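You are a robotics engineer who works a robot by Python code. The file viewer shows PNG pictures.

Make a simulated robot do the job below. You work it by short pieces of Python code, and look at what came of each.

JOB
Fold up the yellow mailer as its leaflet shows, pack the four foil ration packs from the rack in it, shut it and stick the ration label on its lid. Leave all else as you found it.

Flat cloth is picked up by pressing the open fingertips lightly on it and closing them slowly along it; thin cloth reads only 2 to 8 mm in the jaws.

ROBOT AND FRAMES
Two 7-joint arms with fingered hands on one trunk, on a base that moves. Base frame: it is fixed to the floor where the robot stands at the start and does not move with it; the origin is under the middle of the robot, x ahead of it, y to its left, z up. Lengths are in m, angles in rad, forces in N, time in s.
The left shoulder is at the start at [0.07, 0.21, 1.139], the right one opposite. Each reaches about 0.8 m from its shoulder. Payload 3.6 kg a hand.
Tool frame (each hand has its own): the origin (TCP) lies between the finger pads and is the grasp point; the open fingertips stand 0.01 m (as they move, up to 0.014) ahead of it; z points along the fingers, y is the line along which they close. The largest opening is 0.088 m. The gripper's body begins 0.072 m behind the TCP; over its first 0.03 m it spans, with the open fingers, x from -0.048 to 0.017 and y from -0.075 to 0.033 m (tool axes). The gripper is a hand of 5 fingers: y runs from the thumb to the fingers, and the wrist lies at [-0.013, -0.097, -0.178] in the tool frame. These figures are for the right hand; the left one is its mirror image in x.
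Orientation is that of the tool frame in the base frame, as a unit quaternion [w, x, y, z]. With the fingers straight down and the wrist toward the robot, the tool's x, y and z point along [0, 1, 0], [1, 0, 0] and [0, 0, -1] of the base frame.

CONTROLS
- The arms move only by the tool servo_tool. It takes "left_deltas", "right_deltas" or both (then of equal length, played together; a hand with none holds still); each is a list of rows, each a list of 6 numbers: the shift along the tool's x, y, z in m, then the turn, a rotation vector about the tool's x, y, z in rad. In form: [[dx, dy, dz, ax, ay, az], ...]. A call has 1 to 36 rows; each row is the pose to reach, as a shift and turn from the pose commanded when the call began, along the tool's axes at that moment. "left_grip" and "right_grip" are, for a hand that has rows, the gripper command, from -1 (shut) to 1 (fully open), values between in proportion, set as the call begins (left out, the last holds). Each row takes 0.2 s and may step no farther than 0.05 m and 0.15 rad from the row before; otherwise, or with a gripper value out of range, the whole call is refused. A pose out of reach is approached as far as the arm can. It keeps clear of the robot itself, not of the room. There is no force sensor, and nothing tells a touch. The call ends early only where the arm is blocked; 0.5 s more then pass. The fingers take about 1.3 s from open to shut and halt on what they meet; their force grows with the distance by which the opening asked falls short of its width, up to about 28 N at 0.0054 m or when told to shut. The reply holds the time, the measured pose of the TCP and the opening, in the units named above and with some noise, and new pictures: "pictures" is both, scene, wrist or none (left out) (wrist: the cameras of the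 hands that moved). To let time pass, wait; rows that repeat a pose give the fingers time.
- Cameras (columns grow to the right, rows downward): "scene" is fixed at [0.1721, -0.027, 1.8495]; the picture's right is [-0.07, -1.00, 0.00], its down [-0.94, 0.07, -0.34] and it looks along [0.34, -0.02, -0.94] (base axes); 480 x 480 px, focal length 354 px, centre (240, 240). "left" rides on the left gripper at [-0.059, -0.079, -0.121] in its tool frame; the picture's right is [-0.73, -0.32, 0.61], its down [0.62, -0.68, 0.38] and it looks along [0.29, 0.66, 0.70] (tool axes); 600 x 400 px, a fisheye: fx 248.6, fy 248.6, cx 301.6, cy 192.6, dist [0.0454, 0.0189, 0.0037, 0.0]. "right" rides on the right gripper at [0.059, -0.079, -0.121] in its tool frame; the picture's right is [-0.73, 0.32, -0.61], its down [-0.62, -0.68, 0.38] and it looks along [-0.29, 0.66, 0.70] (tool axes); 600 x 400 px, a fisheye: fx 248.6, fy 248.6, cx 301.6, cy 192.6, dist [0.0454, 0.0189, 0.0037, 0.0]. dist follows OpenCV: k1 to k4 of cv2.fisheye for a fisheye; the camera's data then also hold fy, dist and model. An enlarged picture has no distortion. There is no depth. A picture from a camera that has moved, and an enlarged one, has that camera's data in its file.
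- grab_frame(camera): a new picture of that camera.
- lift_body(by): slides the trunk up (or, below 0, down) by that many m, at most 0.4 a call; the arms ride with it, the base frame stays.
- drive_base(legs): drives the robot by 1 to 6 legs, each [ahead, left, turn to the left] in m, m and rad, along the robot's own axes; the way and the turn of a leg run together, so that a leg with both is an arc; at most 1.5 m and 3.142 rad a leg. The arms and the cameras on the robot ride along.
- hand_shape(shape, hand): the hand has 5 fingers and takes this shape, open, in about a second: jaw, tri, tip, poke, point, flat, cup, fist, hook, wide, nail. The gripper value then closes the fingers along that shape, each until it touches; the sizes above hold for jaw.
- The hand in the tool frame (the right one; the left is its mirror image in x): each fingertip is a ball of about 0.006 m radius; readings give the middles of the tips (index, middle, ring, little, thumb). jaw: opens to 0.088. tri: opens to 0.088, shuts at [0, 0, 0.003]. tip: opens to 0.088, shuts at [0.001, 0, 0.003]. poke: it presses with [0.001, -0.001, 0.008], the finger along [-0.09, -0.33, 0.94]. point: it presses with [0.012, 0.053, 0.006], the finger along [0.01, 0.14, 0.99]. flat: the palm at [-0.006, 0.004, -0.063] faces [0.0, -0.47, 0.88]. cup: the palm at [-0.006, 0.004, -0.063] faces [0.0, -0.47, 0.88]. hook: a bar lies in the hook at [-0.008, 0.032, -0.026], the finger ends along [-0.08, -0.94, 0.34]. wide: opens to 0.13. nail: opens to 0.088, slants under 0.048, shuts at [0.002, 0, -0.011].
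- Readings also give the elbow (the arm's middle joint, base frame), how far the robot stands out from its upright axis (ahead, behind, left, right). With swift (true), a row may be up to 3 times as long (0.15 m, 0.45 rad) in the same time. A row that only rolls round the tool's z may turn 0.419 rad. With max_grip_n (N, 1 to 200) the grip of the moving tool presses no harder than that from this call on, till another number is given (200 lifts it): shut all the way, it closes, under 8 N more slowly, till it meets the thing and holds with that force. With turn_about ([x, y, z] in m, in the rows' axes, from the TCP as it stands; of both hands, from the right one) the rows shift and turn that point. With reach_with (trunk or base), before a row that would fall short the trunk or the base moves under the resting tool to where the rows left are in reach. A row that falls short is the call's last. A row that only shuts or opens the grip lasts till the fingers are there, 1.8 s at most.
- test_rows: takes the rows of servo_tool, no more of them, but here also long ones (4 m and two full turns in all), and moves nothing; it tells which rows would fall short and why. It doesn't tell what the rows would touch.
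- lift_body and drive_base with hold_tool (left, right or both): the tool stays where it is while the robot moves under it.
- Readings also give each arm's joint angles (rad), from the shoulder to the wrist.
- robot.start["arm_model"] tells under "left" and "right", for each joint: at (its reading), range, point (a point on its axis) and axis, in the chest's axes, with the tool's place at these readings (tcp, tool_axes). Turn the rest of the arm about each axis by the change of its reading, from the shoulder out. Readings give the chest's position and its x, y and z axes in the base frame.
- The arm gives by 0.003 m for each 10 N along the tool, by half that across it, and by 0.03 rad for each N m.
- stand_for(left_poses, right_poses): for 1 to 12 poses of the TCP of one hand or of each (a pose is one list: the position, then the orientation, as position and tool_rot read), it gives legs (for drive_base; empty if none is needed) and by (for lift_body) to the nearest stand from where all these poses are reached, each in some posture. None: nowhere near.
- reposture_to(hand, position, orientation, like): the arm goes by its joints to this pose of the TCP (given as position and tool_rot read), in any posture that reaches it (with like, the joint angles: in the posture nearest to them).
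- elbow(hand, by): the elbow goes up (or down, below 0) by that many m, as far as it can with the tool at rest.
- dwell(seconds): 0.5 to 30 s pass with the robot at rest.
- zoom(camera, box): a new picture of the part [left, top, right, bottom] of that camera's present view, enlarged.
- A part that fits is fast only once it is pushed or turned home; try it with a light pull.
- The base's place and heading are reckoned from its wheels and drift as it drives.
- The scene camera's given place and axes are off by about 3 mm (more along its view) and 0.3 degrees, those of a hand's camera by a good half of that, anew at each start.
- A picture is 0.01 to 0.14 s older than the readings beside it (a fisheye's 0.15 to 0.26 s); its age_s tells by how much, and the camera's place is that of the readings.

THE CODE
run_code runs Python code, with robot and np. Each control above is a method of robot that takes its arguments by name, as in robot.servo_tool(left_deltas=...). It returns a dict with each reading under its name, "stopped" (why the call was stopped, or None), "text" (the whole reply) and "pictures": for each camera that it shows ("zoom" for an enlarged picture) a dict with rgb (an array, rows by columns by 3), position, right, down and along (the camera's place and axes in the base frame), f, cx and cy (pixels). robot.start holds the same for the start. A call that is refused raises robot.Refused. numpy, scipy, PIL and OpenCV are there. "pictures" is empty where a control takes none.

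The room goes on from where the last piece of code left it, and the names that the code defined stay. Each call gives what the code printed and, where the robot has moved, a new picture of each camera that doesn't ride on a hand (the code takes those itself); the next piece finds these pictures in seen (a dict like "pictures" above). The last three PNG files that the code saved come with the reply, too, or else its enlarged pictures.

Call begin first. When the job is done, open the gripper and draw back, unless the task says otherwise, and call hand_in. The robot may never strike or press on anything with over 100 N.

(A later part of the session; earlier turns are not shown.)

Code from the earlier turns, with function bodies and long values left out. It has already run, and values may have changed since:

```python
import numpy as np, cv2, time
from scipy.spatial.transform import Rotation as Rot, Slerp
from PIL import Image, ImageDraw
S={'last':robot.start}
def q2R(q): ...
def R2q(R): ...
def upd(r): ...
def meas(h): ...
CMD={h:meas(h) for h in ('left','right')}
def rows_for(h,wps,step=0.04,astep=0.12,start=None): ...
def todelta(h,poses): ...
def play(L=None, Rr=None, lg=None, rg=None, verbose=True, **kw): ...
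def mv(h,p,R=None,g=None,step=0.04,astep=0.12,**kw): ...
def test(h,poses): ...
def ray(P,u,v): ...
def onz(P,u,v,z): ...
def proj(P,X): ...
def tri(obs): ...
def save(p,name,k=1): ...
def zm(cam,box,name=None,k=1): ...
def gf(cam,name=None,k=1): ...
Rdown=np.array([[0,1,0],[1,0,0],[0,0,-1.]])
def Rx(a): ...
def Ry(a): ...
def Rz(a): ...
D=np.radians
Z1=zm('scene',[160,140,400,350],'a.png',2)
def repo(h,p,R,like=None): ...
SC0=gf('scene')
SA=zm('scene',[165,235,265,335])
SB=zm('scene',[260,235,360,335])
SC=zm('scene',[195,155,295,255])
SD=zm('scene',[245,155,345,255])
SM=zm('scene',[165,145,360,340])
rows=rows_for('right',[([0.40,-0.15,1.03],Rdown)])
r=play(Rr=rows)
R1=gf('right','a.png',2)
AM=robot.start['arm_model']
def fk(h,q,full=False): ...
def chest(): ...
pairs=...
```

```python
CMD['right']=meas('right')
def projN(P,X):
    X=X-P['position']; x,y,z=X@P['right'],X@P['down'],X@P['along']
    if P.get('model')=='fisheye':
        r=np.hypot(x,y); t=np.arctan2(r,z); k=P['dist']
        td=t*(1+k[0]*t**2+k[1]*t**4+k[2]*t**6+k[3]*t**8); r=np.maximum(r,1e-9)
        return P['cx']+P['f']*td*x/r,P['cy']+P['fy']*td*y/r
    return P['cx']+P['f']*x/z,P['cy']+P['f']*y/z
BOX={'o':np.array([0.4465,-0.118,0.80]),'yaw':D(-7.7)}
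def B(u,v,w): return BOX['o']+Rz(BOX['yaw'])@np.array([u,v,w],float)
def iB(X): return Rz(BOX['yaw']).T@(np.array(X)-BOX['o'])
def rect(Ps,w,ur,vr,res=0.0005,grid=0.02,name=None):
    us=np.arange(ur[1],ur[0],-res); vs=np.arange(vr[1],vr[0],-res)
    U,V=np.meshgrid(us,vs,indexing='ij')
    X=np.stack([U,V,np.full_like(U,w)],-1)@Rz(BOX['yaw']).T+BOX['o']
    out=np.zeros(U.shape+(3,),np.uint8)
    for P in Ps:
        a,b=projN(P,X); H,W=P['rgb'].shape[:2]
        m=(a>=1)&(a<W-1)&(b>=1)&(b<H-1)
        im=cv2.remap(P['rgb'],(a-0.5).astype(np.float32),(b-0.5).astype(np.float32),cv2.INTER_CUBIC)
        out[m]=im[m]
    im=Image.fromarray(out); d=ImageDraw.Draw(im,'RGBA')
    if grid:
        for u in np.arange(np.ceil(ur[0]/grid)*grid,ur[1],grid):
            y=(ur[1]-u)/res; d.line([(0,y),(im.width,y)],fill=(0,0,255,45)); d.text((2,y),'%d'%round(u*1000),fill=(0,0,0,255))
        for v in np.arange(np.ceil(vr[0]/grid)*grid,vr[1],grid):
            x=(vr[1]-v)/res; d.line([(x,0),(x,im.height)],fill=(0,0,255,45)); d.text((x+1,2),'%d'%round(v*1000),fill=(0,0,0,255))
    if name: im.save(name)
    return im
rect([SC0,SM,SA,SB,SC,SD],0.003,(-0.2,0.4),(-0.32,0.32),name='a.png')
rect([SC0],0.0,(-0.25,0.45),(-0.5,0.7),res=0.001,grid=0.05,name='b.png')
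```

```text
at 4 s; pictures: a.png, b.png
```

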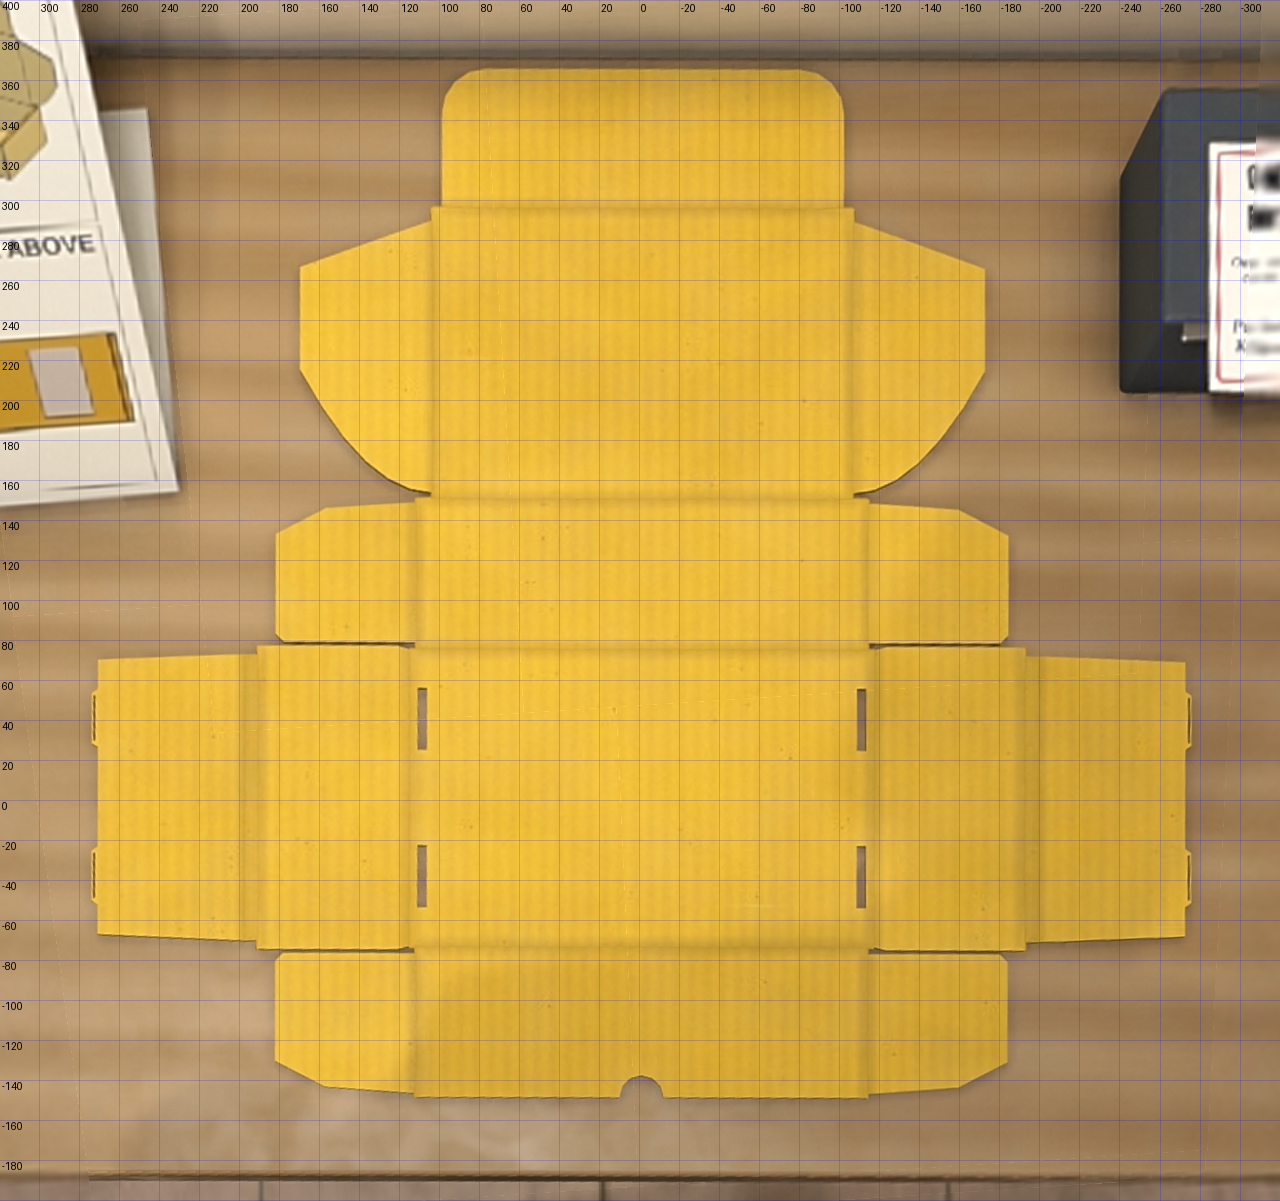

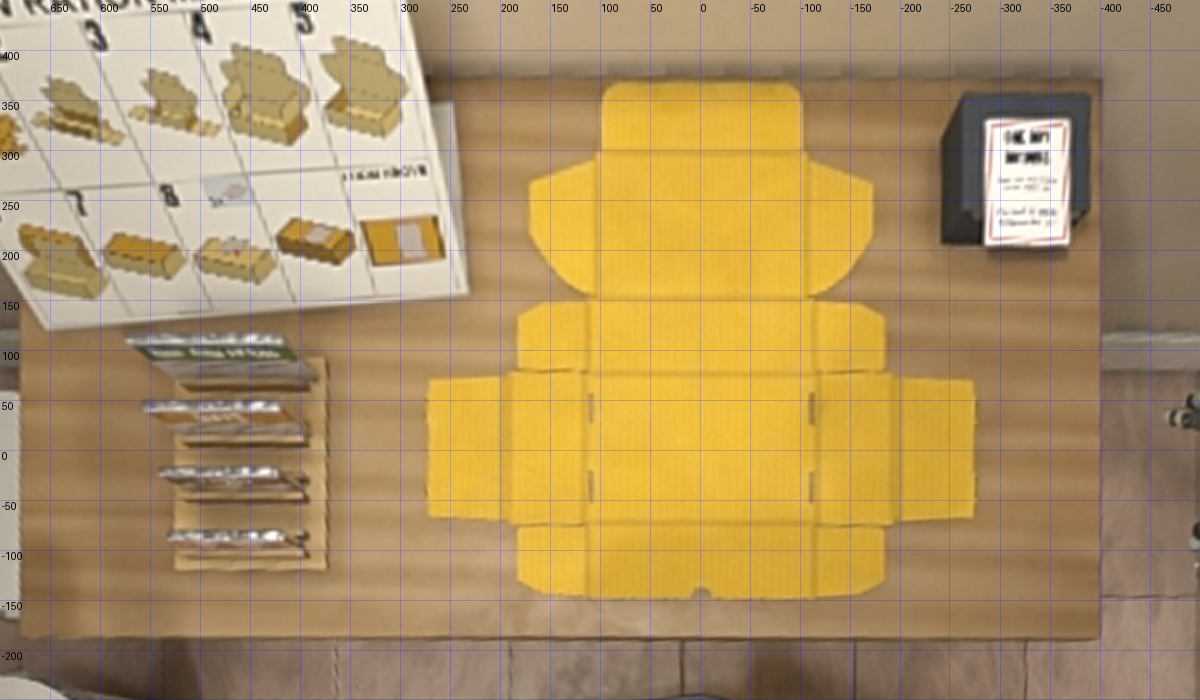

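```python
BOX['o']=B(0.001,-0.0008,0)
from scipy.optimize import least_squares
def ik(h,p,R,q0=None,c=None,n=1,wmid=0.02):
    cc,Rc=chest() if c is None else (np.array(c),np.eye(3))
    pl=Rc.T@(np.array(p)-cc); Rl=Rc.T@R
    rg=np.array(AM[h]['range']); lo,hi=rg[:,0]+0.02,rg[:,1]-0.02; mid=rg.mean(1); half=(hi-lo)/2
    def f(q):
        P,RR=fk(h,q)
        return np.r_[(P-pl)*10,Rot.from_matrix(Rl.T@RR).as_rotvec()*2,wmid*((q-mid)/half)**3]
    best=[]
    rs=np.random.RandomState(0)
    for i in range(n):
        qi=np.clip(np.array(S['last'][h+'_joint angles'] if q0 is None else q0),lo+1e-3,hi-1e-3) if i==0 else lo+(hi-lo)*rs.rand(7)
        s=least_squares(f,qi,bounds=(lo,hi),max_nfev=60)
        e=np.linalg.norm(s.fun[:6]); marg=np.min(np.minimum(s.x-rg[:,0],rg[:,1]-s.x))
        best.append((e,marg,s.x,cc+Rc@fk(h,s.x,True)[2][3]))
    return best
def sync():
    for h in ('left','right'): CMD[h]=meas(h)
def play(L=None,Rr=None,lg=None,rg=None,verbose=True,**kw):
    n=max(len(L) if L else 0,len(Rr) if Rr else 0)
    if L: L=L+[L[-1]]*(n-len(L))
    if Rr: Rr=Rr+[Rr[-1]]*(n-len(Rr))
    i=0; S['ok']=True
    while i<n:
        a=dict(kw)
        if L:
            a['left_deltas']=todelta('left',L[i:i+36])
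            if lg is not None: a['left_grip']=lg
        if Rr:
            a['right_deltas']=todelta('right',Rr[i:i+36])
            if rg is not None: a['right_grip']=rg
        r=upd(robot.servo_tool(**a))
        if L: CMD['left']=L[i:i+36][-1]
        if Rr: CMD['right']=Rr[i:i+36][-1]
        bad=[l for l in r['text'].split('\n') if 'out of reach' in l or 'short' in l or 'blocked' in l]
        if r['stopped'] or bad:
            print('!!! STOPPED',r['stopped'],bad); S['ok']=False
            if L: CMD['left']=meas('left')
            if Rr: CMD['right']=meas('right')
            break
        i+=36
    if verbose:
        for h,X in (('left',L),('right',Rr)):
            if X:
                p,R=meas(h); pc,Rc=CMD[h]
                print(h,'box mm',np.round(iB(p)*1000,1),'err',np.round(Rz(BOX['yaw']).T@(p-pc)*1000,1),'aerr %.3f'%np.linalg.norm(Rot.from_matrix(Rc.T@R).as_rotvec()),'open',r[h+'_opening'],'t',r['time'])
    return r
def lift(by,**kw):
    r=upd(robot.lift_body(by=by,**kw)); sync(); print(r['chest position'],r['stopped']); return r
def shape(h,s):
    r=upd(robot.hand_shape(shape=s,hand=h)); print(h,s,r[h+'_fingertips'],r[h+'_opening'],r['stopped']); return r
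RB=Rz(BOX['yaw'])
t0=time.time()
for cz in (1.14,1.24,1.34):
  for h,s in (('left',1),('right',-1)):
    for (u,v,w,yaw) in [(0,0.05,0.02,0),(0,0.05,0.02,-90),(-0.15,0.1,0.02,0),(0.0,0.28,0.01,-90),(0.25,0.18,0.01,-90),(0,0.0,0.15,0)]:
        b=ik(h,B(u,s*v,w),RB@Rz(D(s*yaw))@Rdown,c=[0,0,cz],n=4)
        b=[x for x in b if x[0]<0.01]
        print(cz,h,(u,v,w,yaw),[round(x[1],2) for x in b])
print(time.time()-t0)
lift(0.15)
```

```text
1.14 left (0, 0.05, 0.02, 0) [np.float64(0.24), np.float64(0.3), np.float64(0.24)]
1.14 left (0, 0.05, 0.02, -90) [np.float64(0.52), np.float64(0.54)]
1.14 left (-0.15, 0.1, 0.02, 0) [np.float64(0.07), np.float64(0.14), np.float64(0.07)]
1.14 left (0.0, 0.28, 0.01, -90) [np.float64(0.39), np.float64(0.46)]
1.14 left (0.25, 0.18, 0.01, -90) []
1.14 left (0, 0.0, 0.15, 0) [np.float64(0.3), np.float64(0.32), np.float64(0.3)]
1.14 right (0, 0.05, 0.02, 0) [np.float64(0.14)]
1.14 right (0, 0.05, 0.02, -90) [np.float64(0.59)]
1.14 right (-0.15, 0.1, 0.02, 0) []
1.14 right (0.0, 0.28, 0.01, -90) [np.float64(0.07), np.float64(0.02), np.float64(0.33)]
1.14 right (0.25, 0.18, 0.01, -90) []
1.14 right (0, 0.0, 0.15, 0) [np.float64(0.02), np.float64(0.02)]
1.24 left (0, 0.05, 0.02, 0) [np.float64(0.19), np.float64(0.29), np.float64(0.19)]
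1.24 left (0, 0.05, 0.02, -90) [np.float64(0.56), np.float64(0.63)]
1.24 left (-0.15, 0.1, 0.02, 0) [np.float64(0.19), np.float64(0.05)]
1.24 left (0.0, 0.28, 0.01, -90) [np.float64(0.43), np.float64(0.51)]
1.24 left (0.25, 0.18, 0.01, -90) []
1.24 left (0, 0.0, 0.15, 0) [np.float64(0.24), np.float64(0.28), np.float64(0.24)]
1.24 right (0, 0.05, 0.02, 0) [np.float64(0.12), np.float64(0.18)]
1.24 right (0, 0.05, 0.02, -90) [np.float64(0.02), np.float64(0.68)]
1.24 right (-0.15, 0.1, 0.02, 0) [np.float64(0.11), np.float64(0.11), np.float64(0.11)]
1.24 right (0.0, 0.28, 0.01, -90) [np.float64(0.36), np.float64(0.02), np.float64(0.45)]
1.24 right (0.25, 0.18, 0.01, -90) []
1.24 right (0, 0.0, 0.15, 0) [np.float64(0.17)]
1.34 left (0, 0.05, 0.02, 0) [np.float64(0.34), np.float64(0.09)]
1.34 left (0, 0.05, 0.02, -90) [np.float64(0.48), np.float64(0.49)]
1.34 left (-0.15, 0.1, 0.02, 0) [np.float64(0.31), np.float64(0.31)]
1.34 left (0.0, 0.28, 0.01, -90) [np.float64(0.42), np.float64(0.18), np.float64(0.51)]
1.34 left (0.25, 0.18, 0.01, -90) []
1.34 left (0, 0.0, 0.15, 0) [np.float64(0.18), np.float64(0.26), np.float64(0.18)]
1.34 right (0, 0.05, 0.02, 0) [np.float64(0.37)]
1.34 right (0, 0.05, 0.02, -90) [np.float64(0.02), np.float64(0.74)]
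1.34 right (-0.15, 0.1, 0.02, 0) [np.float64(0.46), np.float64(0.46), np.float64(0.35)]
1.34 right (0.0, 0.28, 0.01, -90) [np.float64(0.32), np.float64(0.44)]
1.34 right (0.25, 0.18, 0.01, -90) []
1.34 right (0, 0.0, 0.15, 0) [np.float64(0.03), np.float64(0.12)]
14.819476127624512
[0.0015, 0.0006, 1.2883] None
at 7 s; pictures: scene
```

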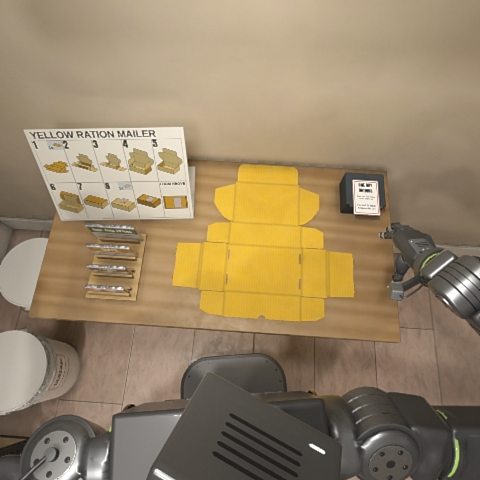

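```python
# right hand, thumb side up: tool x up
zt=np.array([0.5,0.866,0]); xt=np.array([0,0,1.]); Rs=np.c_[xt,np.cross(zt,xt),zt]
print(Rs)
b=ik('right',[0.45,-0.05,1.25],Rs,n=5); print([(round(x[0],3),round(x[1],2),x[2]) for x in b])
```

```text
[[ 0.     0.866  0.5  ]
 [ 0.    -0.5    0.866]
 [ 1.     0.     0.   ]]
[(np.float64(0.7), np.float64(0.02), array([-1.1319,  2.0445,  1.1933,  2.4933,  0.3204, -0.8023,  2.982 ])), (np.float64(0.233), np.float64(0.02), array([ 0.0943, -0.1357, -0.1693,  2.4933, -2.8423,  1.052 , -1.8295])), (np.float64(0.234), np.float64(0.02), array([ 0.2672,  0.42  , -0.4367,  2.4933,  0.066 , -0.9364,  2.0267])), (np.float64(2.787), np.float64(0.02), array([-1.1319, -0.3814, -1.138 ,  2.4933,  2.8423, -0.205 ,  2.982 ])), (np.float64(0.234), np.float64(0.02), array([ 0.1645,  0.1623, -0.2949,  2.4933,  0.1909, -0.9736,  1.6773]))]
at 7 s; pictures: none, as the robot has not moved
```

```python
b=ik('right',[0.55,-0.05,1.15],Rs,n=5); print([(round(x[0],3),round(x[1],2),x[2]) for x in b])
b=[x for x in b if x[0]<0.01]; b.sort(key=lambda x:-x[1])
repo('right',[0.55,-0.05,1.15],Rs,like=b[0][2])
def toolview(h,cam='scene',half=0.13,plane='yz',off=0.0,ctr=(0,0,-0.06),res=0.0005):
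    p,R=meas(h); P0=gf(cam); c=proj(P0,p+R@np.array(ctr)); 
    s=half*P0['f']/((p-P0['position'])@P0['along'])*1.1
    P=zm(cam,[c[0]-s,c[1]-s,c[0]+s,c[1]+s])
    ia,ib={'yz':(1,2),'xz':(0,2),'xy':(0,1)}[plane]; ic=3-ia-ib
    a=np.arange(-half,half,res); A,Bq=np.meshgrid(a+ctr[ia],(a+ctr[ib]))
    X=np.zeros(A.shape+(3,)); X[...,ia]=A; X[...,ib]=Bq; X[...,ic]=off
    x,y=projN(P,X@R.T+p)
    im=Image.fromarray(cv2.remap(P['rgb'],(x-.5).astype(np.float32),(y-.5).astype(np.float32),cv2.INTER_CUBIC))
    im=im.point(lambda v:int(255*(v/255)**0.7))
    d=ImageDraw.Draw(im,'RGBA')
    for g in np.arange(-0.3,0.3,0.02):
        xx=(g-ctr[ia]+half)/res; yy=(g-ctr[ib]+half)/res; col=(255,0,0,120) if abs(g)<1e-6 else (0,0,255,50)
        d.line([(xx,0),(xx,im.height)],fill=col); d.line([(0,yy),(im.width,yy)],fill=col)
        d.text((xx+1,1),'%d'%round(g*1000),fill=(0,0,0,255)); d.text((1,yy),'%d'%round(g*1000),fill=(0,0,0,255))
    return im
def sheet(ims,name,cols=3):
    w,h=ims[0].size; rows=(len(ims)+cols-1)//cols
    o=Image.new('RGB',(w*min(cols,len(ims)),h*rows))
    for i,im in enumerate(ims): o.paste(im,((i%cols)*w,(i//cols)*h))
    o.save(name)
def grip(h,g,**kw):
    return play(L=[CMD['left']],lg=g,**kw) if h=='left' else play(Rr=[CMD['right']],rg=g,**kw)
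ims=[toolview('right')]
grip('right',-1); print(S['last']['right_fingertips']); ims.append(toolview('right'))
shape('right','nail'); ims.append(toolview('right'))
grip('right',0); print(S['last']['right_fingertips']); ims.append(toolview('right'))
grip('right',-0.5); print(S['last']['right_fingertips']); ims.append(toolview('right'))
grip('right',-1); print(S['last']['right_fingertips']); ims.append(toolview('right'))
sheet(ims,'a.png')
ims=[]
for s in ('poke','point','flat','hook','fist','tip'):
    shape('right',s); ims.append(toolview('right'))
sheet(ims,'b.png')
```

```text
[(np.float64(0.0), np.float64(0.41), array([ 0.1731,  0.2469, -0.3476,  2.1054,  0.1498, -0.5989,  1.739 ])), (np.float64(0.001), np.float64(0.09), array([ 0.1047, -0.0084, -0.1742,  2.1051, -2.7704,  0.6714, -1.8545])), (np.float64(0.0), np.float64(0.41), array([ 0.1866,  0.2814, -0.3741,  2.1054,  0.1135, -0.5938,  1.8069])), (np.float64(3.15), np.float64(0.02), array([ 0.229 , -0.3814, -0.175 ,  2.3572,  2.8423,  1.3937,  2.982 ])), (np.float64(1.912), np.float64(0.02), array([ 0.9701, -0.0537,  0.5949,  0.0549,  1.8657, -1.334 , -0.9606]))]
right [ 0.5501 -0.0496  1.1495] err [ 0.0001  0.0004 -0.0005] None [1.508, 0.794, -2.033, 2.108, 2.567, 1.045, 0.475] [0.3036, -0.411, 1.262]
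right box mm [ 91.1  82.9 349.2] err [-1.3  0.8 -0.8] aerr 0.002 open 0.0 t 17.9
[[0.0056, 0.0065, 0.0026], [-0.0099, -0.0011, 0.0014], [-0.0233, 0.0025, -0.0004], [-0.036, 0.0049, -0.0091], [0.0006, 0.0052, -0.0007]]
right nail [[0.001, 0.0472, 0.0029], [-0.0068, -0.0052, -0.0383], [-0.0196, -0.0068, -0.044], [-0.0309, -0.0085, -0.0489], [-0.0026, -0.0446, 0.0018]] 0.0761 None
right box mm [ 91.3  83.  349.4] err [-1.1  1.  -0.6] aerr 0.002 open 0.0431 t 21.9
[[0.0003, 0.0274, -0.0101], [-0.0069, -0.0033, -0.0395], [-0.0205, -0.0063, -0.0461], [-0.0317, -0.0066, -0.0508], [0.0009, -0.0283, -0.0109]]
right box mm [ 91.3  83.  349.5] err [-1.1  1.  -0.5] aerr 0.002 open 0.0211 t 23.5
[[0.002, 0.0162, -0.0099], [-0.0074, -0.0038, -0.0391], [-0.0205, -0.0063, -0.0461], [-0.0306, -0.0075, -0.0521], [0.0022, -0.017, -0.0108]]
right box mm [ 91.3  83.  349.4] err [-1.1  1.  -0.6] aerr 0.002 open 0.0 t 25.1
[[0.0026, 0.0027, -0.0098], [-0.0074, -0.0038, -0.0391], [-0.0211, -0.0059, -0.0469], [-0.0302, -0.007, -0.0521], [0.0019, -0.0047, -0.0117]]
right poke [[0.0014, 0.0062, 0.0037], [-0.0063, -0.0026, -0.0348], [-0.0214, -0.0059, -0.0405], [-0.0311, -0.0063, -0.0453], [0.0089, 0.0006, -0.0326]] 0.0 None
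right point [[0.0113, 0.0513, 0.0019], [-0.0083, -0.0075, -0.0449], [-0.021, -0.0093, -0.0471], [-0.031, -0.0083, -0.0522], [0.0161, 0.0288, -0.0228]] 0.0 None
right flat [[0.0088, 0.0766, -0.0165], [-0.0097, 0.0872, -0.0124], [-0.0271, 0.0747, -0.0138], [-0.0466, 0.0538, -0.0225], [0.0341, 0.0466, -0.0393]] 0.0 None
right hook [[0.0063, 0.0304, -0.0122], [-0.0093, 0.0334, -0.0066], [-0.0232, 0.0286, -0.0119], [-0.0396, 0.022, -0.0243], [0.0403, 0.0424, -0.0367]] 0.0399 None
right fist [[0.0046, -0.0054, -0.0467], [-0.0075, -0.0075, -0.0437], [-0.0209, -0.008, -0.0481], [-0.0311, -0.0094, -0.0499], [0.0168, 0.0186, -0.0168]] 0.0 None
right tip [[0.0005, 0.0462, 0.0024], [-0.0071, -0.003, -0.0401], [-0.0209, -0.006, -0.0479], [-0.0313, -0.0069, -0.0523], [0.0024, -0.0478, 0.002]] 0.0787 None
at 34 s; pictures: scene, a.png, b.png
```

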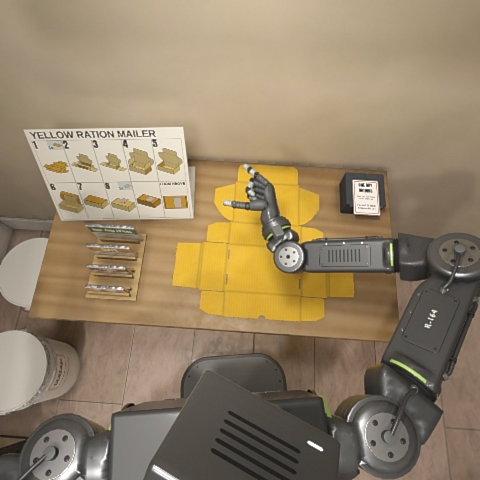

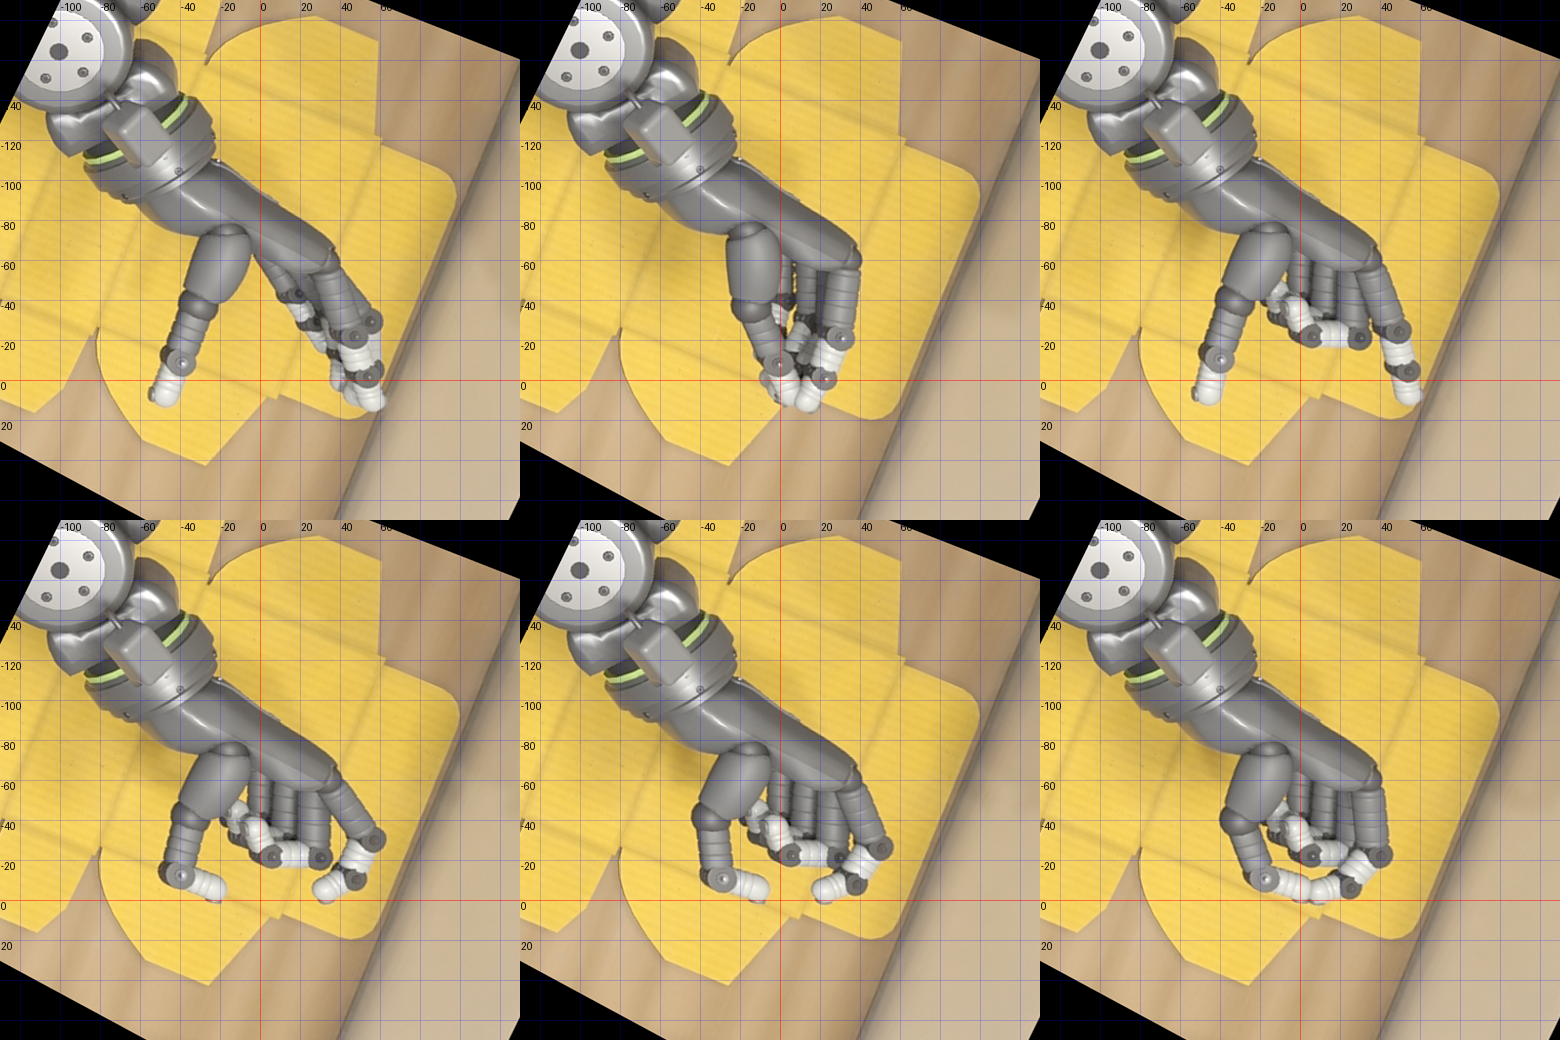

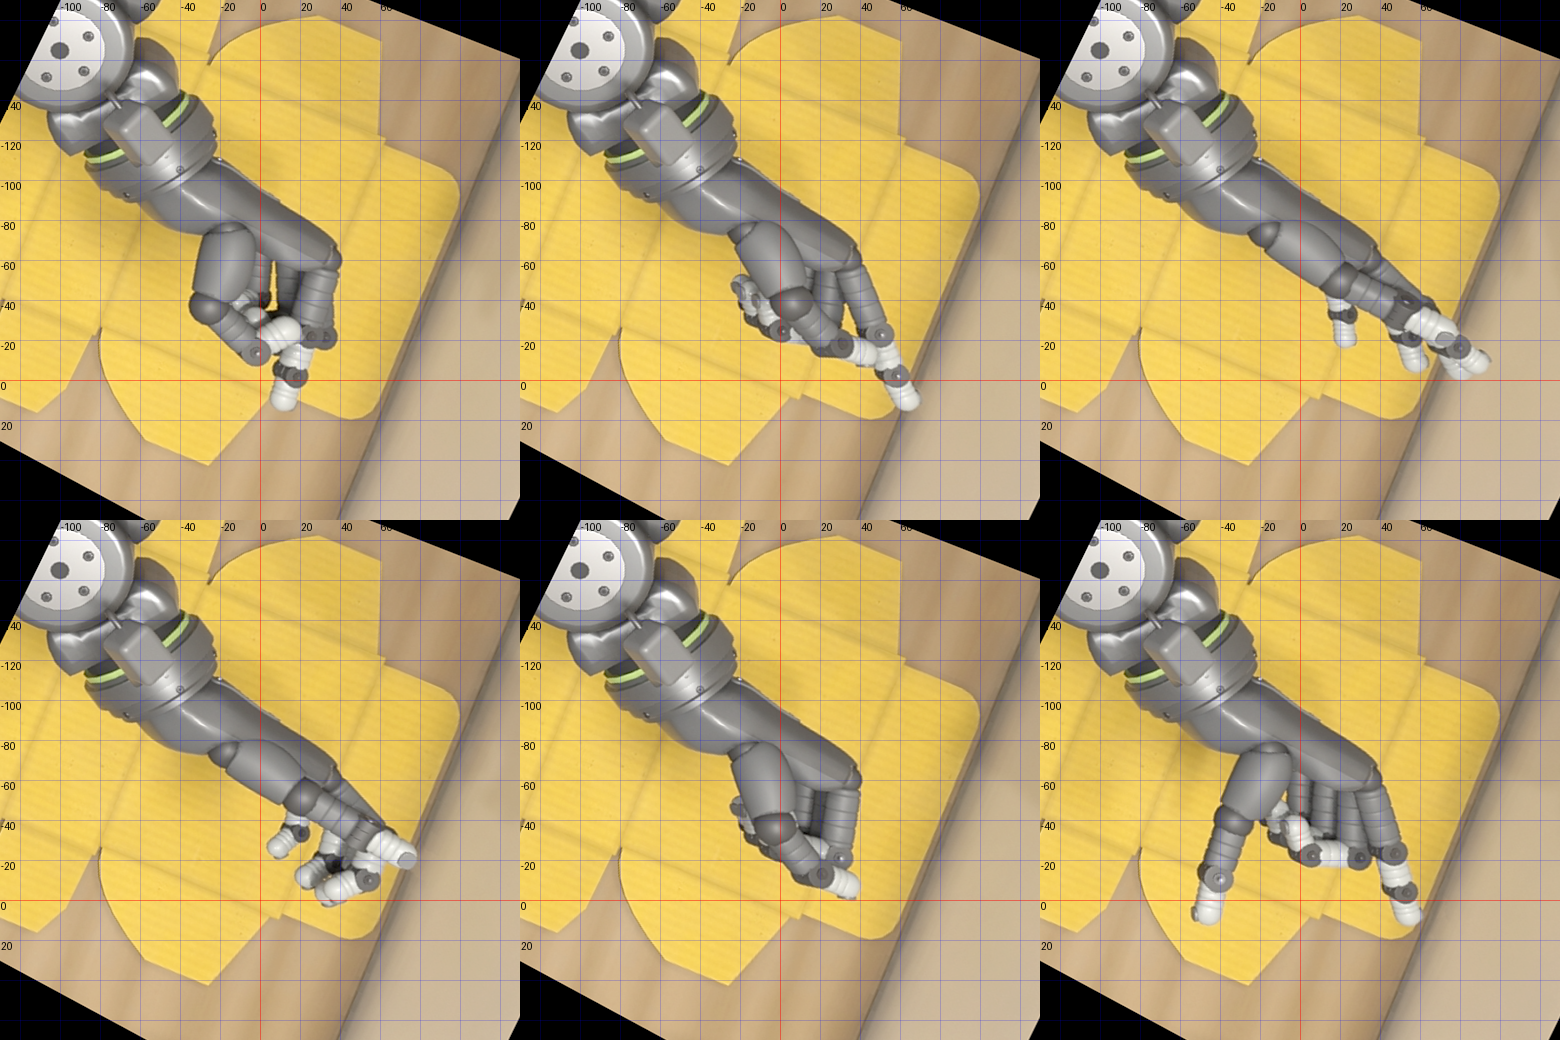

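```python
def O(yaw=0,pitch=0,roll=0): return Rz(BOX['yaw'])@Rz(D(yaw))@Rdown@Rx(D(pitch))@Ry(D(roll))
def best(h,p,R,n=6,show=True):
    b=[x for x in ik(h,p,R,n=n) if x[0]<0.01]; b.sort(key=lambda x:-x[1])
    if show: print([(round(float(x[1]),2),np.round(x[2],2).tolist(),np.round(x[3],2).tolist()) for x in b])
    return b
shape('right','poke')
b=best('right',B(-0.12,-0.24,0.1),O(45))
```

```text
right poke [[0.0021, 0.0003, 0.0022], [-0.0086, -0.0028, -0.0353], [-0.0215, -0.0062, -0.043], [-0.0324, -0.0067, -0.0458], [0.0121, 0.0011, -0.0306]] 0.0 None
[(0.35, [0.13, 1.71, -1.11, 2.16, 0.26, -0.09, 0.84], [0.08, -0.51, 1.31]), (0.3, [0.39, 1.7, -1.35, 2.16, -2.56, 0.11, -2.64], [0.07, -0.51, 1.3]), (0.02, [1.51, 1.75, -2.36, 2.16, -1.99, 0.25, 2.98], [0.03, -0.51, 1.27]), (0.02, [1.76, 0.29, 2.55, 2.16, 2.04, 1.29, -0.09], [0.36, -0.31, 1.32])]
at 38 s; pictures: scene
```

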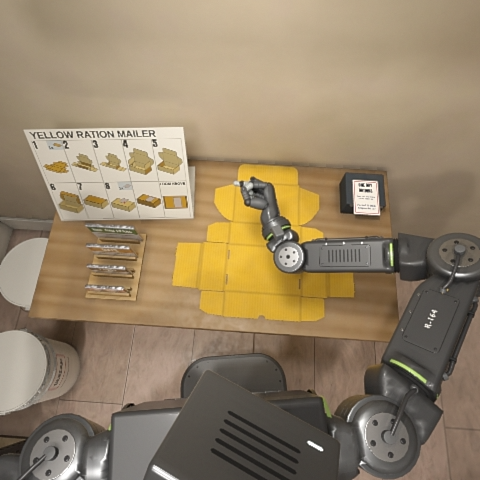

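```python
repo('right',B(-0.12,-0.24,0.15),O(45),like=b[0][2])
mv('right',B(-0.12,-0.24,0.03))
def tips(h):
    p,R=meas(h); return np.array([iB(p+R@np.array(t)) for t in S['last'][h+'_fingertips']])
def probe(h,d,n,step=0.001,thr=0.0012):
    # d: direction in box frame
    d=Rz(BOX['yaw'])@np.array(d,float); base=None
    for i in range(n):
        mv(h,CMD[h][0]+d*step,verbose=False)
        e=(CMD[h][0]-meas(h)[0])@d
        print(i,np.round(iB(CMD[h][0])*1000,1),'lag %.1f'%(e*1000),np.round(tips(h)[0]*1000,1),np.round(np.array(S['last'][h+'_fingertips'][0])*1000,1))
        if base is None: base=e
        if e-base>thr: break
mv('right',B(-0.12,-0.24,0.018))
probe('right',(0,0,-1),14)
P=gf('right','a.png',2)
```

```text
right [ 0.2961 -0.3409  0.9488] err [-0.0002 -0.0002 -0.0012] None [0.15, 1.859, -1.066, 2.286, 0.476, -0.093, 0.717] [0.0736, -0.513, 1.3592]
right box mm [-120.9 -238.6   31.4] err [-0.9  1.4  1.4] aerr 0.005 open 0.0 t 42.4
right box mm [-120.5 -238.2   18.6] err [-0.5  1.8  0.6] aerr 0.006 open 0.0 t 43.2
0 [-120. -240.   17.] lag 1.3 [-121.8 -237.2   16.6] [ 2.1 -0.3  1.7]
1 [-120. -240.   16.] lag -0.7 [-121.7 -237.5   13.6] [ 2.1 -0.3  1.7]
2 [-120. -240.   15.] lag -0.0 [-122.  -237.5   13.3] [ 2.1 -0.3  1.7]
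3 [-120. -240.   14.] lag 0.2 [-120.9 -238.    12.5] [ 2.1 -0.3  1.7]
4 [-120. -240.   13.] lag -0.4 [-122.  -237.8   10.9] [ 2.1 -0.3  1.7]
5 [-120. -240.   12.] lag 0.9 [-120.8 -239.    11.2] [ 2.1 -0.3  1.7]
6 [-120. -240.   11.] lag -0.9 [-121.7 -239.     8.4] [ 2.1 -0.3  1.7]
7 [-120. -240.   10.] lag 0.9 [-121.7 -238.8    9.2] [ 2.1 -0.3  1.7]
8 [-120. -240.    9.] lag -1.2 [-121.7 -237.2    6.1] [ 2.1 -0.3  1.7]
9 [-120. -240.    8.] lag -0.2 [-121.8 -237.2    6.1] [ 2.1 -0.3  1.7]
10 [-120. -240.    7.] lag 0.5 [-121.5 -237.1    5.8] [ 2.1 -0.3  1.7]
11 [-120. -240.    6.] lag 1.8 [-122.1 -237.1    6.1] [ 2.1 -0.3  1.7]
12 [-120. -240.    5.] lag 2.8 [-121.9 -237.     6.1] [ 2.1 -0.3  1.7]
at 51 s; pictures: scene, a.png
```

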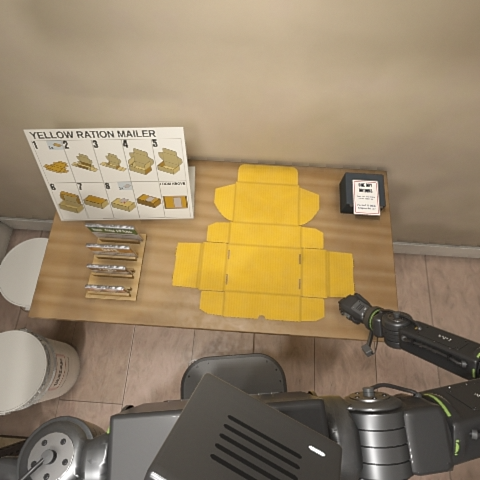

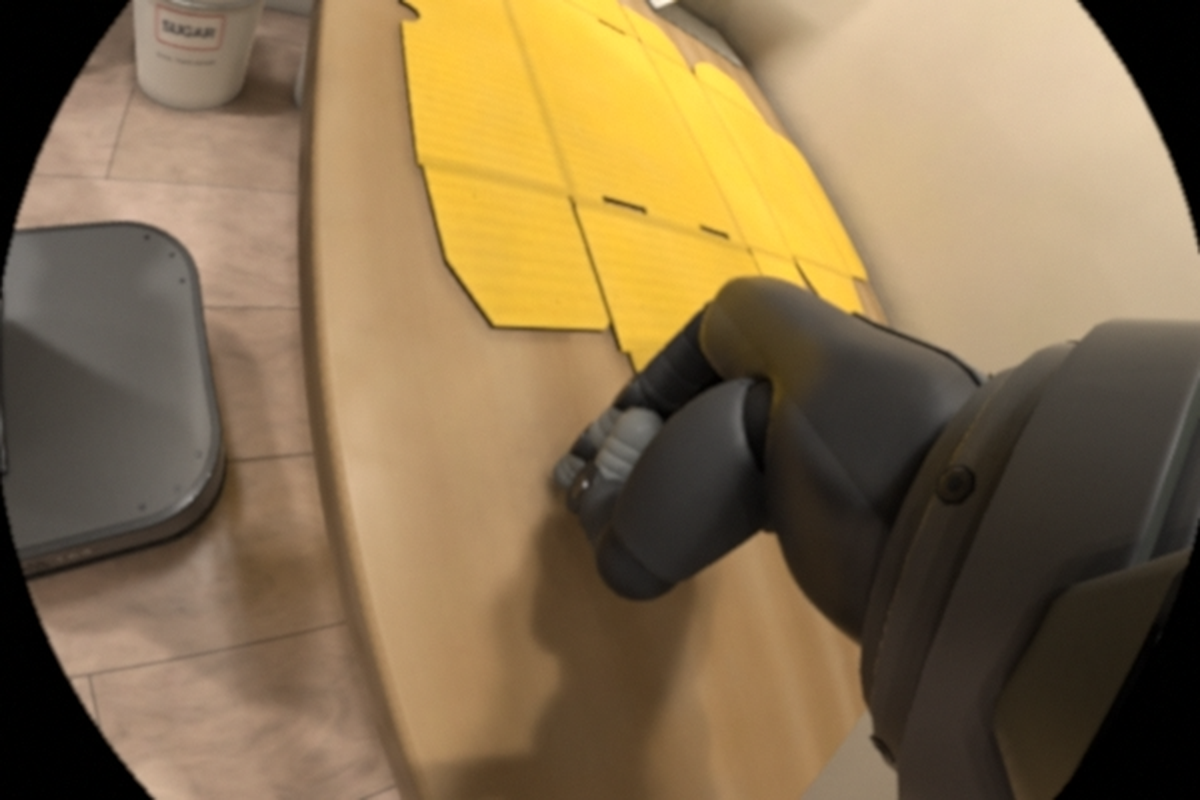

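```python
mv('right',B(-0.12,-0.24,0.012))
P1=zm('right',[220,110,330,200],'a.png',2)
P2=zm('right',[270,70,380,150],'b.png',2)
R2=gf('right')
rect([R2],0.002,(-0.2,0.1),(-0.3,0.0),res=0.0003,name='c.png')
```

```text
right box mm [-120.6 -240.9   11.8] err [-0.6 -0.9 -0.2] aerr 0.008 open 0.0 t 51.7
at 52 s; pictures: scene, a.png, b.png, c.png
```

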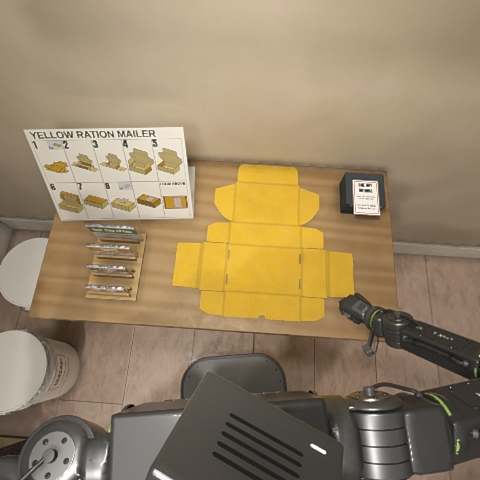

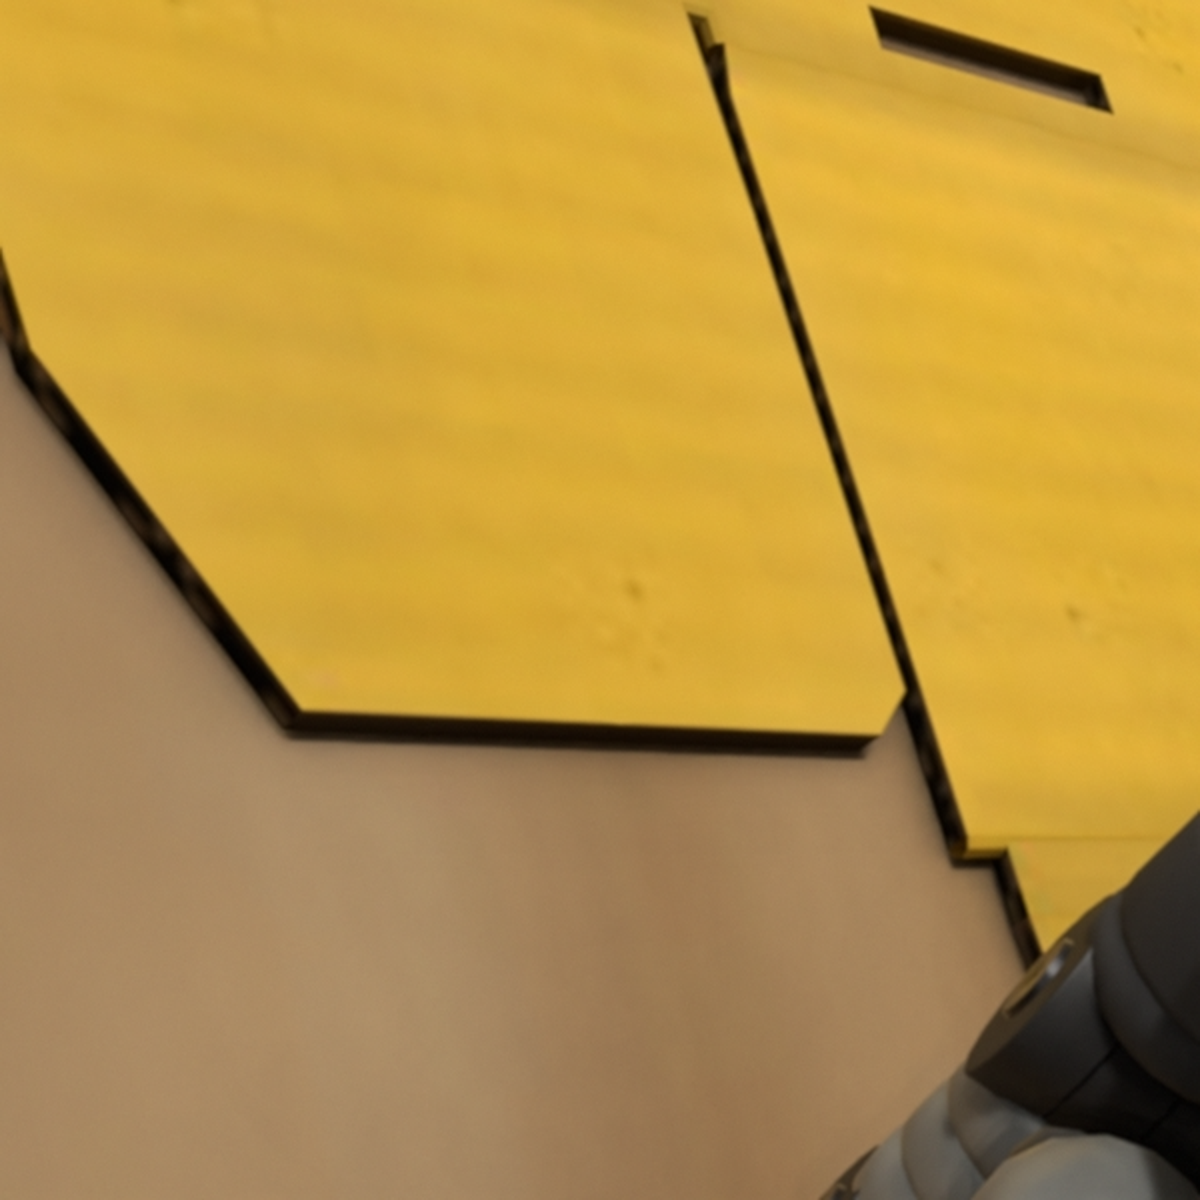

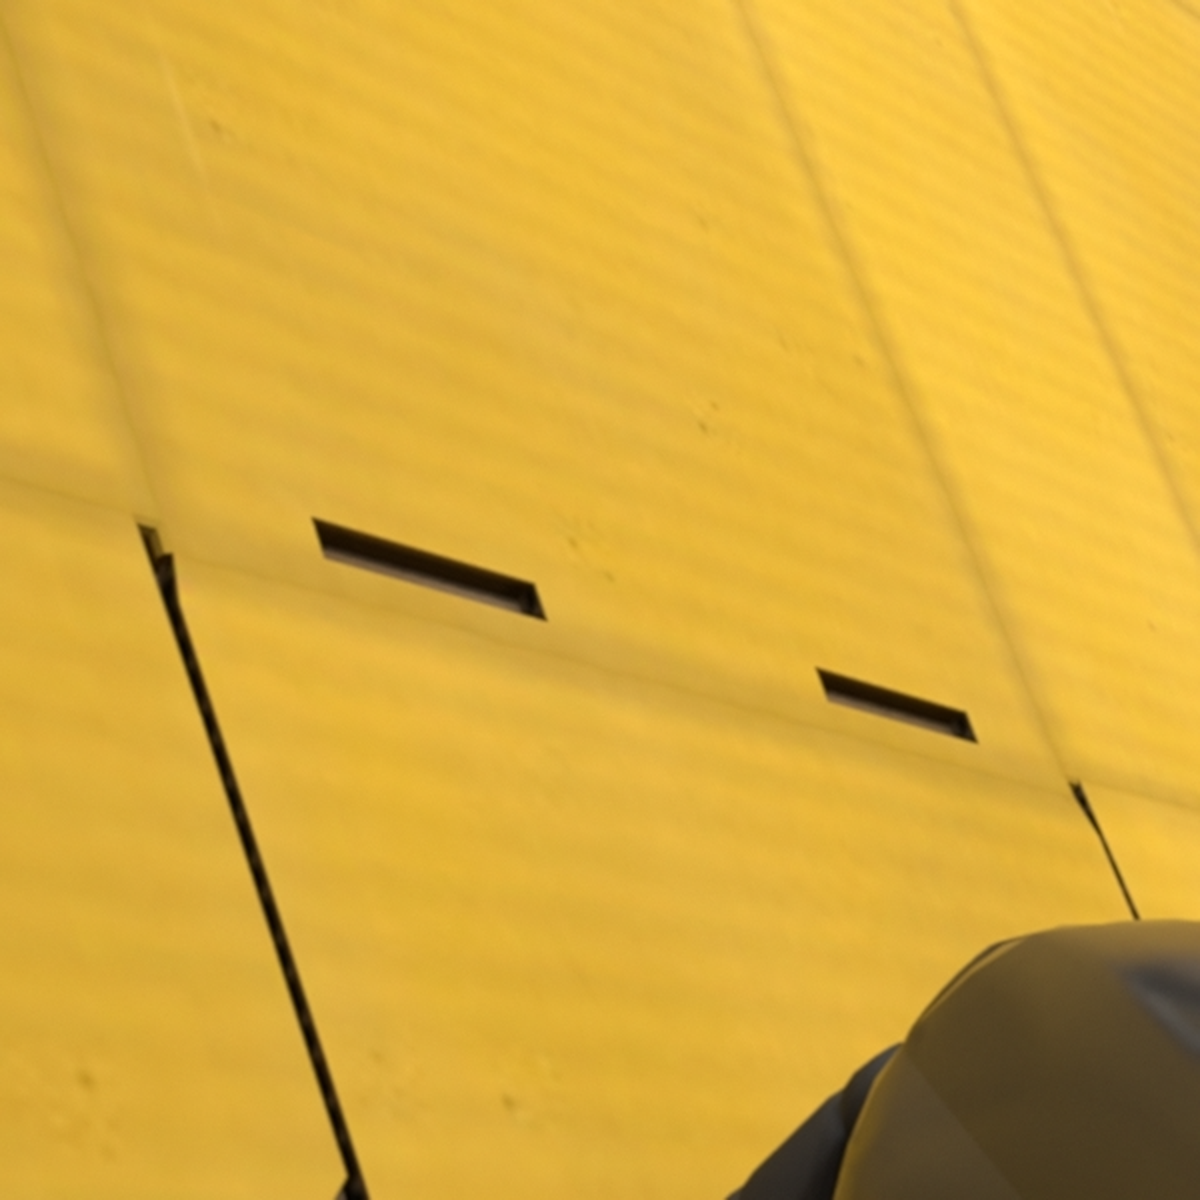

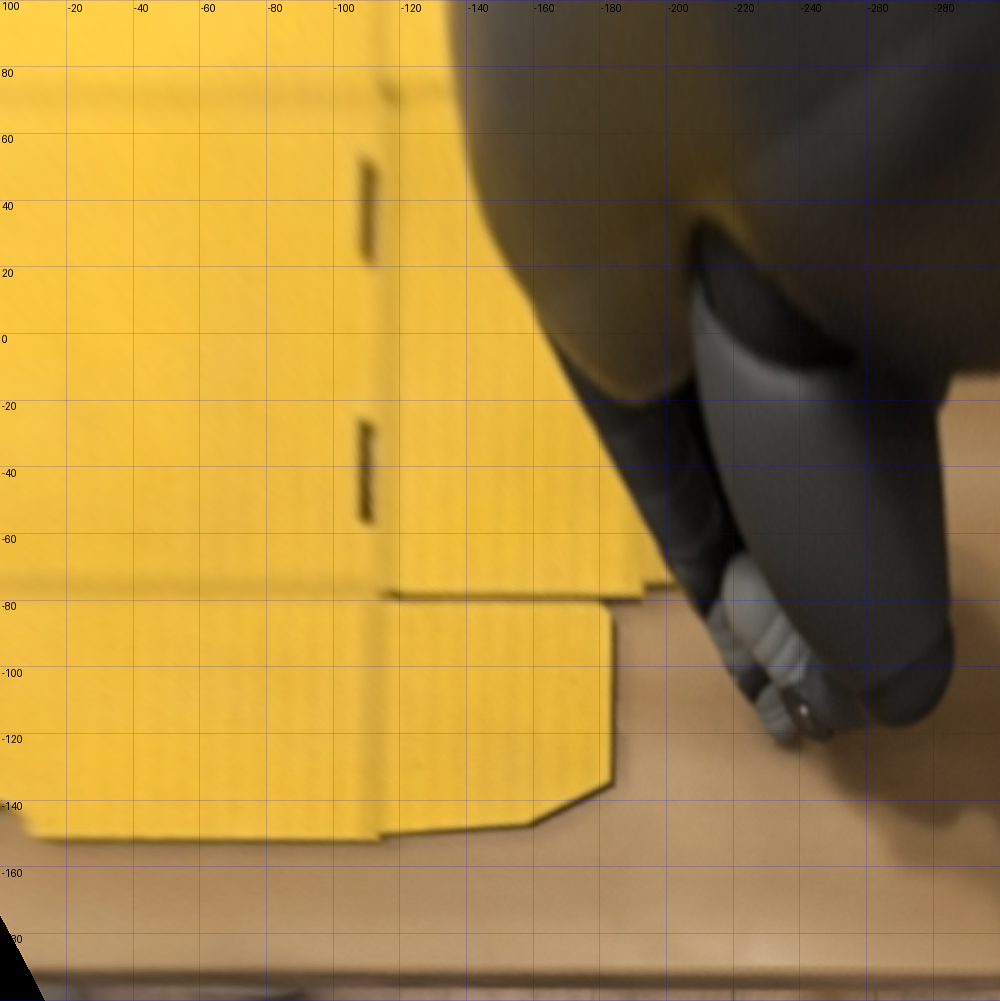

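```python
mv('right',B(-0.12,-0.24,0.08))
shape('right','nail'); grip('right',0.0); print(S['last']['right_fingertips'])
b=best('left',B(0.03,0.04,0.12),O(-80))
b2=best('right',B(-0.135,-0.06,0.01),O(0))
b2=best('right',B(-0.135,-0.06,0.01),O(25))
```

```text
right box mm [-119.3 -241.    79.2] err [ 0.7 -1.  -0.8] aerr 0.003 open 0.0 t 52.8
right nail [[-0.0001, 0.0451, 0.0027], [-0.0083, -0.0032, -0.0403], [-0.0204, -0.0058, -0.0466], [-0.0316, -0.0067, -0.0517], [0.0011, -0.046, 0.0016]] 0.078 None
right box mm [-119.3 -240.8   79.2] err [ 0.7 -0.8 -0.8] aerr 0.004 open 0.0431 t 55.8
[[0.0007, 0.0278, -0.0092], [-0.0083, -0.0032, -0.0403], [-0.0204, -0.0058, -0.0466], [-0.03, -0.007, -0.0517], [0.0004, -0.0277, -0.0105]]
[(0.57, [1.1, 0.24, -1.51, 1.33, 1.48, -0.84, -0.57], [0.34, 0.26, 1.16]), (0.43, [1.16, 0.24, -1.59, 1.33, -1.6, 0.79, 2.57], [0.35, 0.26, 1.17])]
[(0.29, [-0.39, 0.51, -0.56, 2.14, -0.34, -1.13, 0.98], [-0.01, -0.35, 1.03]), (0.14, [0.05, 0.83, -1.12, 2.14, -0.28, -1.28, 1.48], [0.09, -0.42, 1.07]), (0.06, [-0.38, 0.53, -0.57, 2.14, 2.8, 1.13, -2.14], [-0.01, -0.35, 1.03])]
[(0.37, [-0.08, 0.91, -0.94, 2.14, -0.12, -0.9, 1.0], [0.07, -0.44, 1.08]), (0.37, [0.0, 0.94, -1.04, 2.14, -0.14, -0.91, 1.08], [0.08, -0.44, 1.09])]
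at 56 s; pictures: scene
```

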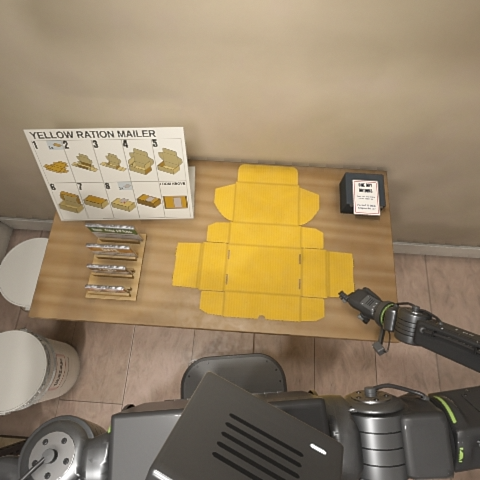

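```python
repo('left',B(0.02,0.045,0.25),O(-80),like=b[0][2])
mv('left',B(0.02,0.045,0.03))
mv('left',B(0.02,0.045,0.015))
probe('left',(0,0,-1),8,thr=0.002)
print(np.round(tips('left')*1000,1))
mv('right',B(-0.14,-0.065,0.05),O(10))
print(S['last']['right_joint angles'])
P=gf('left','a.png',2)
```

```text
left [ 0.4731 -0.0778  1.0508] err [-0.0001 -0.0008  0.0008] None [1.208, 0.33, -1.307, 1.614, 1.442, -1.105, -0.349] [0.3514, 0.2847, 1.1972]
left box mm [18.1 45.4 32.2] err [-1.9  0.4  2.2] aerr 0.003 open 0.0877 t 61.5
left box mm [20.  44.5 14.9] err [ 0.  -0.5 -0.1] aerr 0.003 open 0.0877 t 62.3
0 [20. 45. 14.] lag 1.9 [22.1 -4.1 14.3] [-4.9 49.3  1.6]
1 [20. 45. 13.] lag 1.5 [24.5 -4.8 12.9] [-4.9 49.3  1.6]
2 [20. 45. 12.] lag 0.8 [24.3 -3.5 11.2] [-4.9 49.3  1.6]
3 [20. 45. 11.] lag 1.7 [24.4 -3.9 11.1] [-4.9 49.3  1.6]
4 [20. 45. 10.] lag 2.4 [24.5 -4.1 11.1] [-4.9 49.3  1.6]
5 [20. 45.  9.] lag 3.2 [25.1 -4.2 11. ] [-4.9 49.3  1.6]
6 [20. 45.  8.] lag 4.1 [24.6 -4.  11.2] [-4.9 49.3  1.6]
[[24.6 -4.  11.2]
 [38.2 -1.   9.9]
 [52.6  0.7 12.8]
 [64.8  5.1 28.4]
 [12.  93.8 10. ]]
right box mm [-142.2  -66.3   51.3] err [-2.2 -1.3  1.3] aerr 0.005 open 0.0443 t 68.4
[0.262, 1.002, -1.346, 2.311, -0.197, -1.258, 1.478]
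at 68 s; pictures: scene, a.png
```

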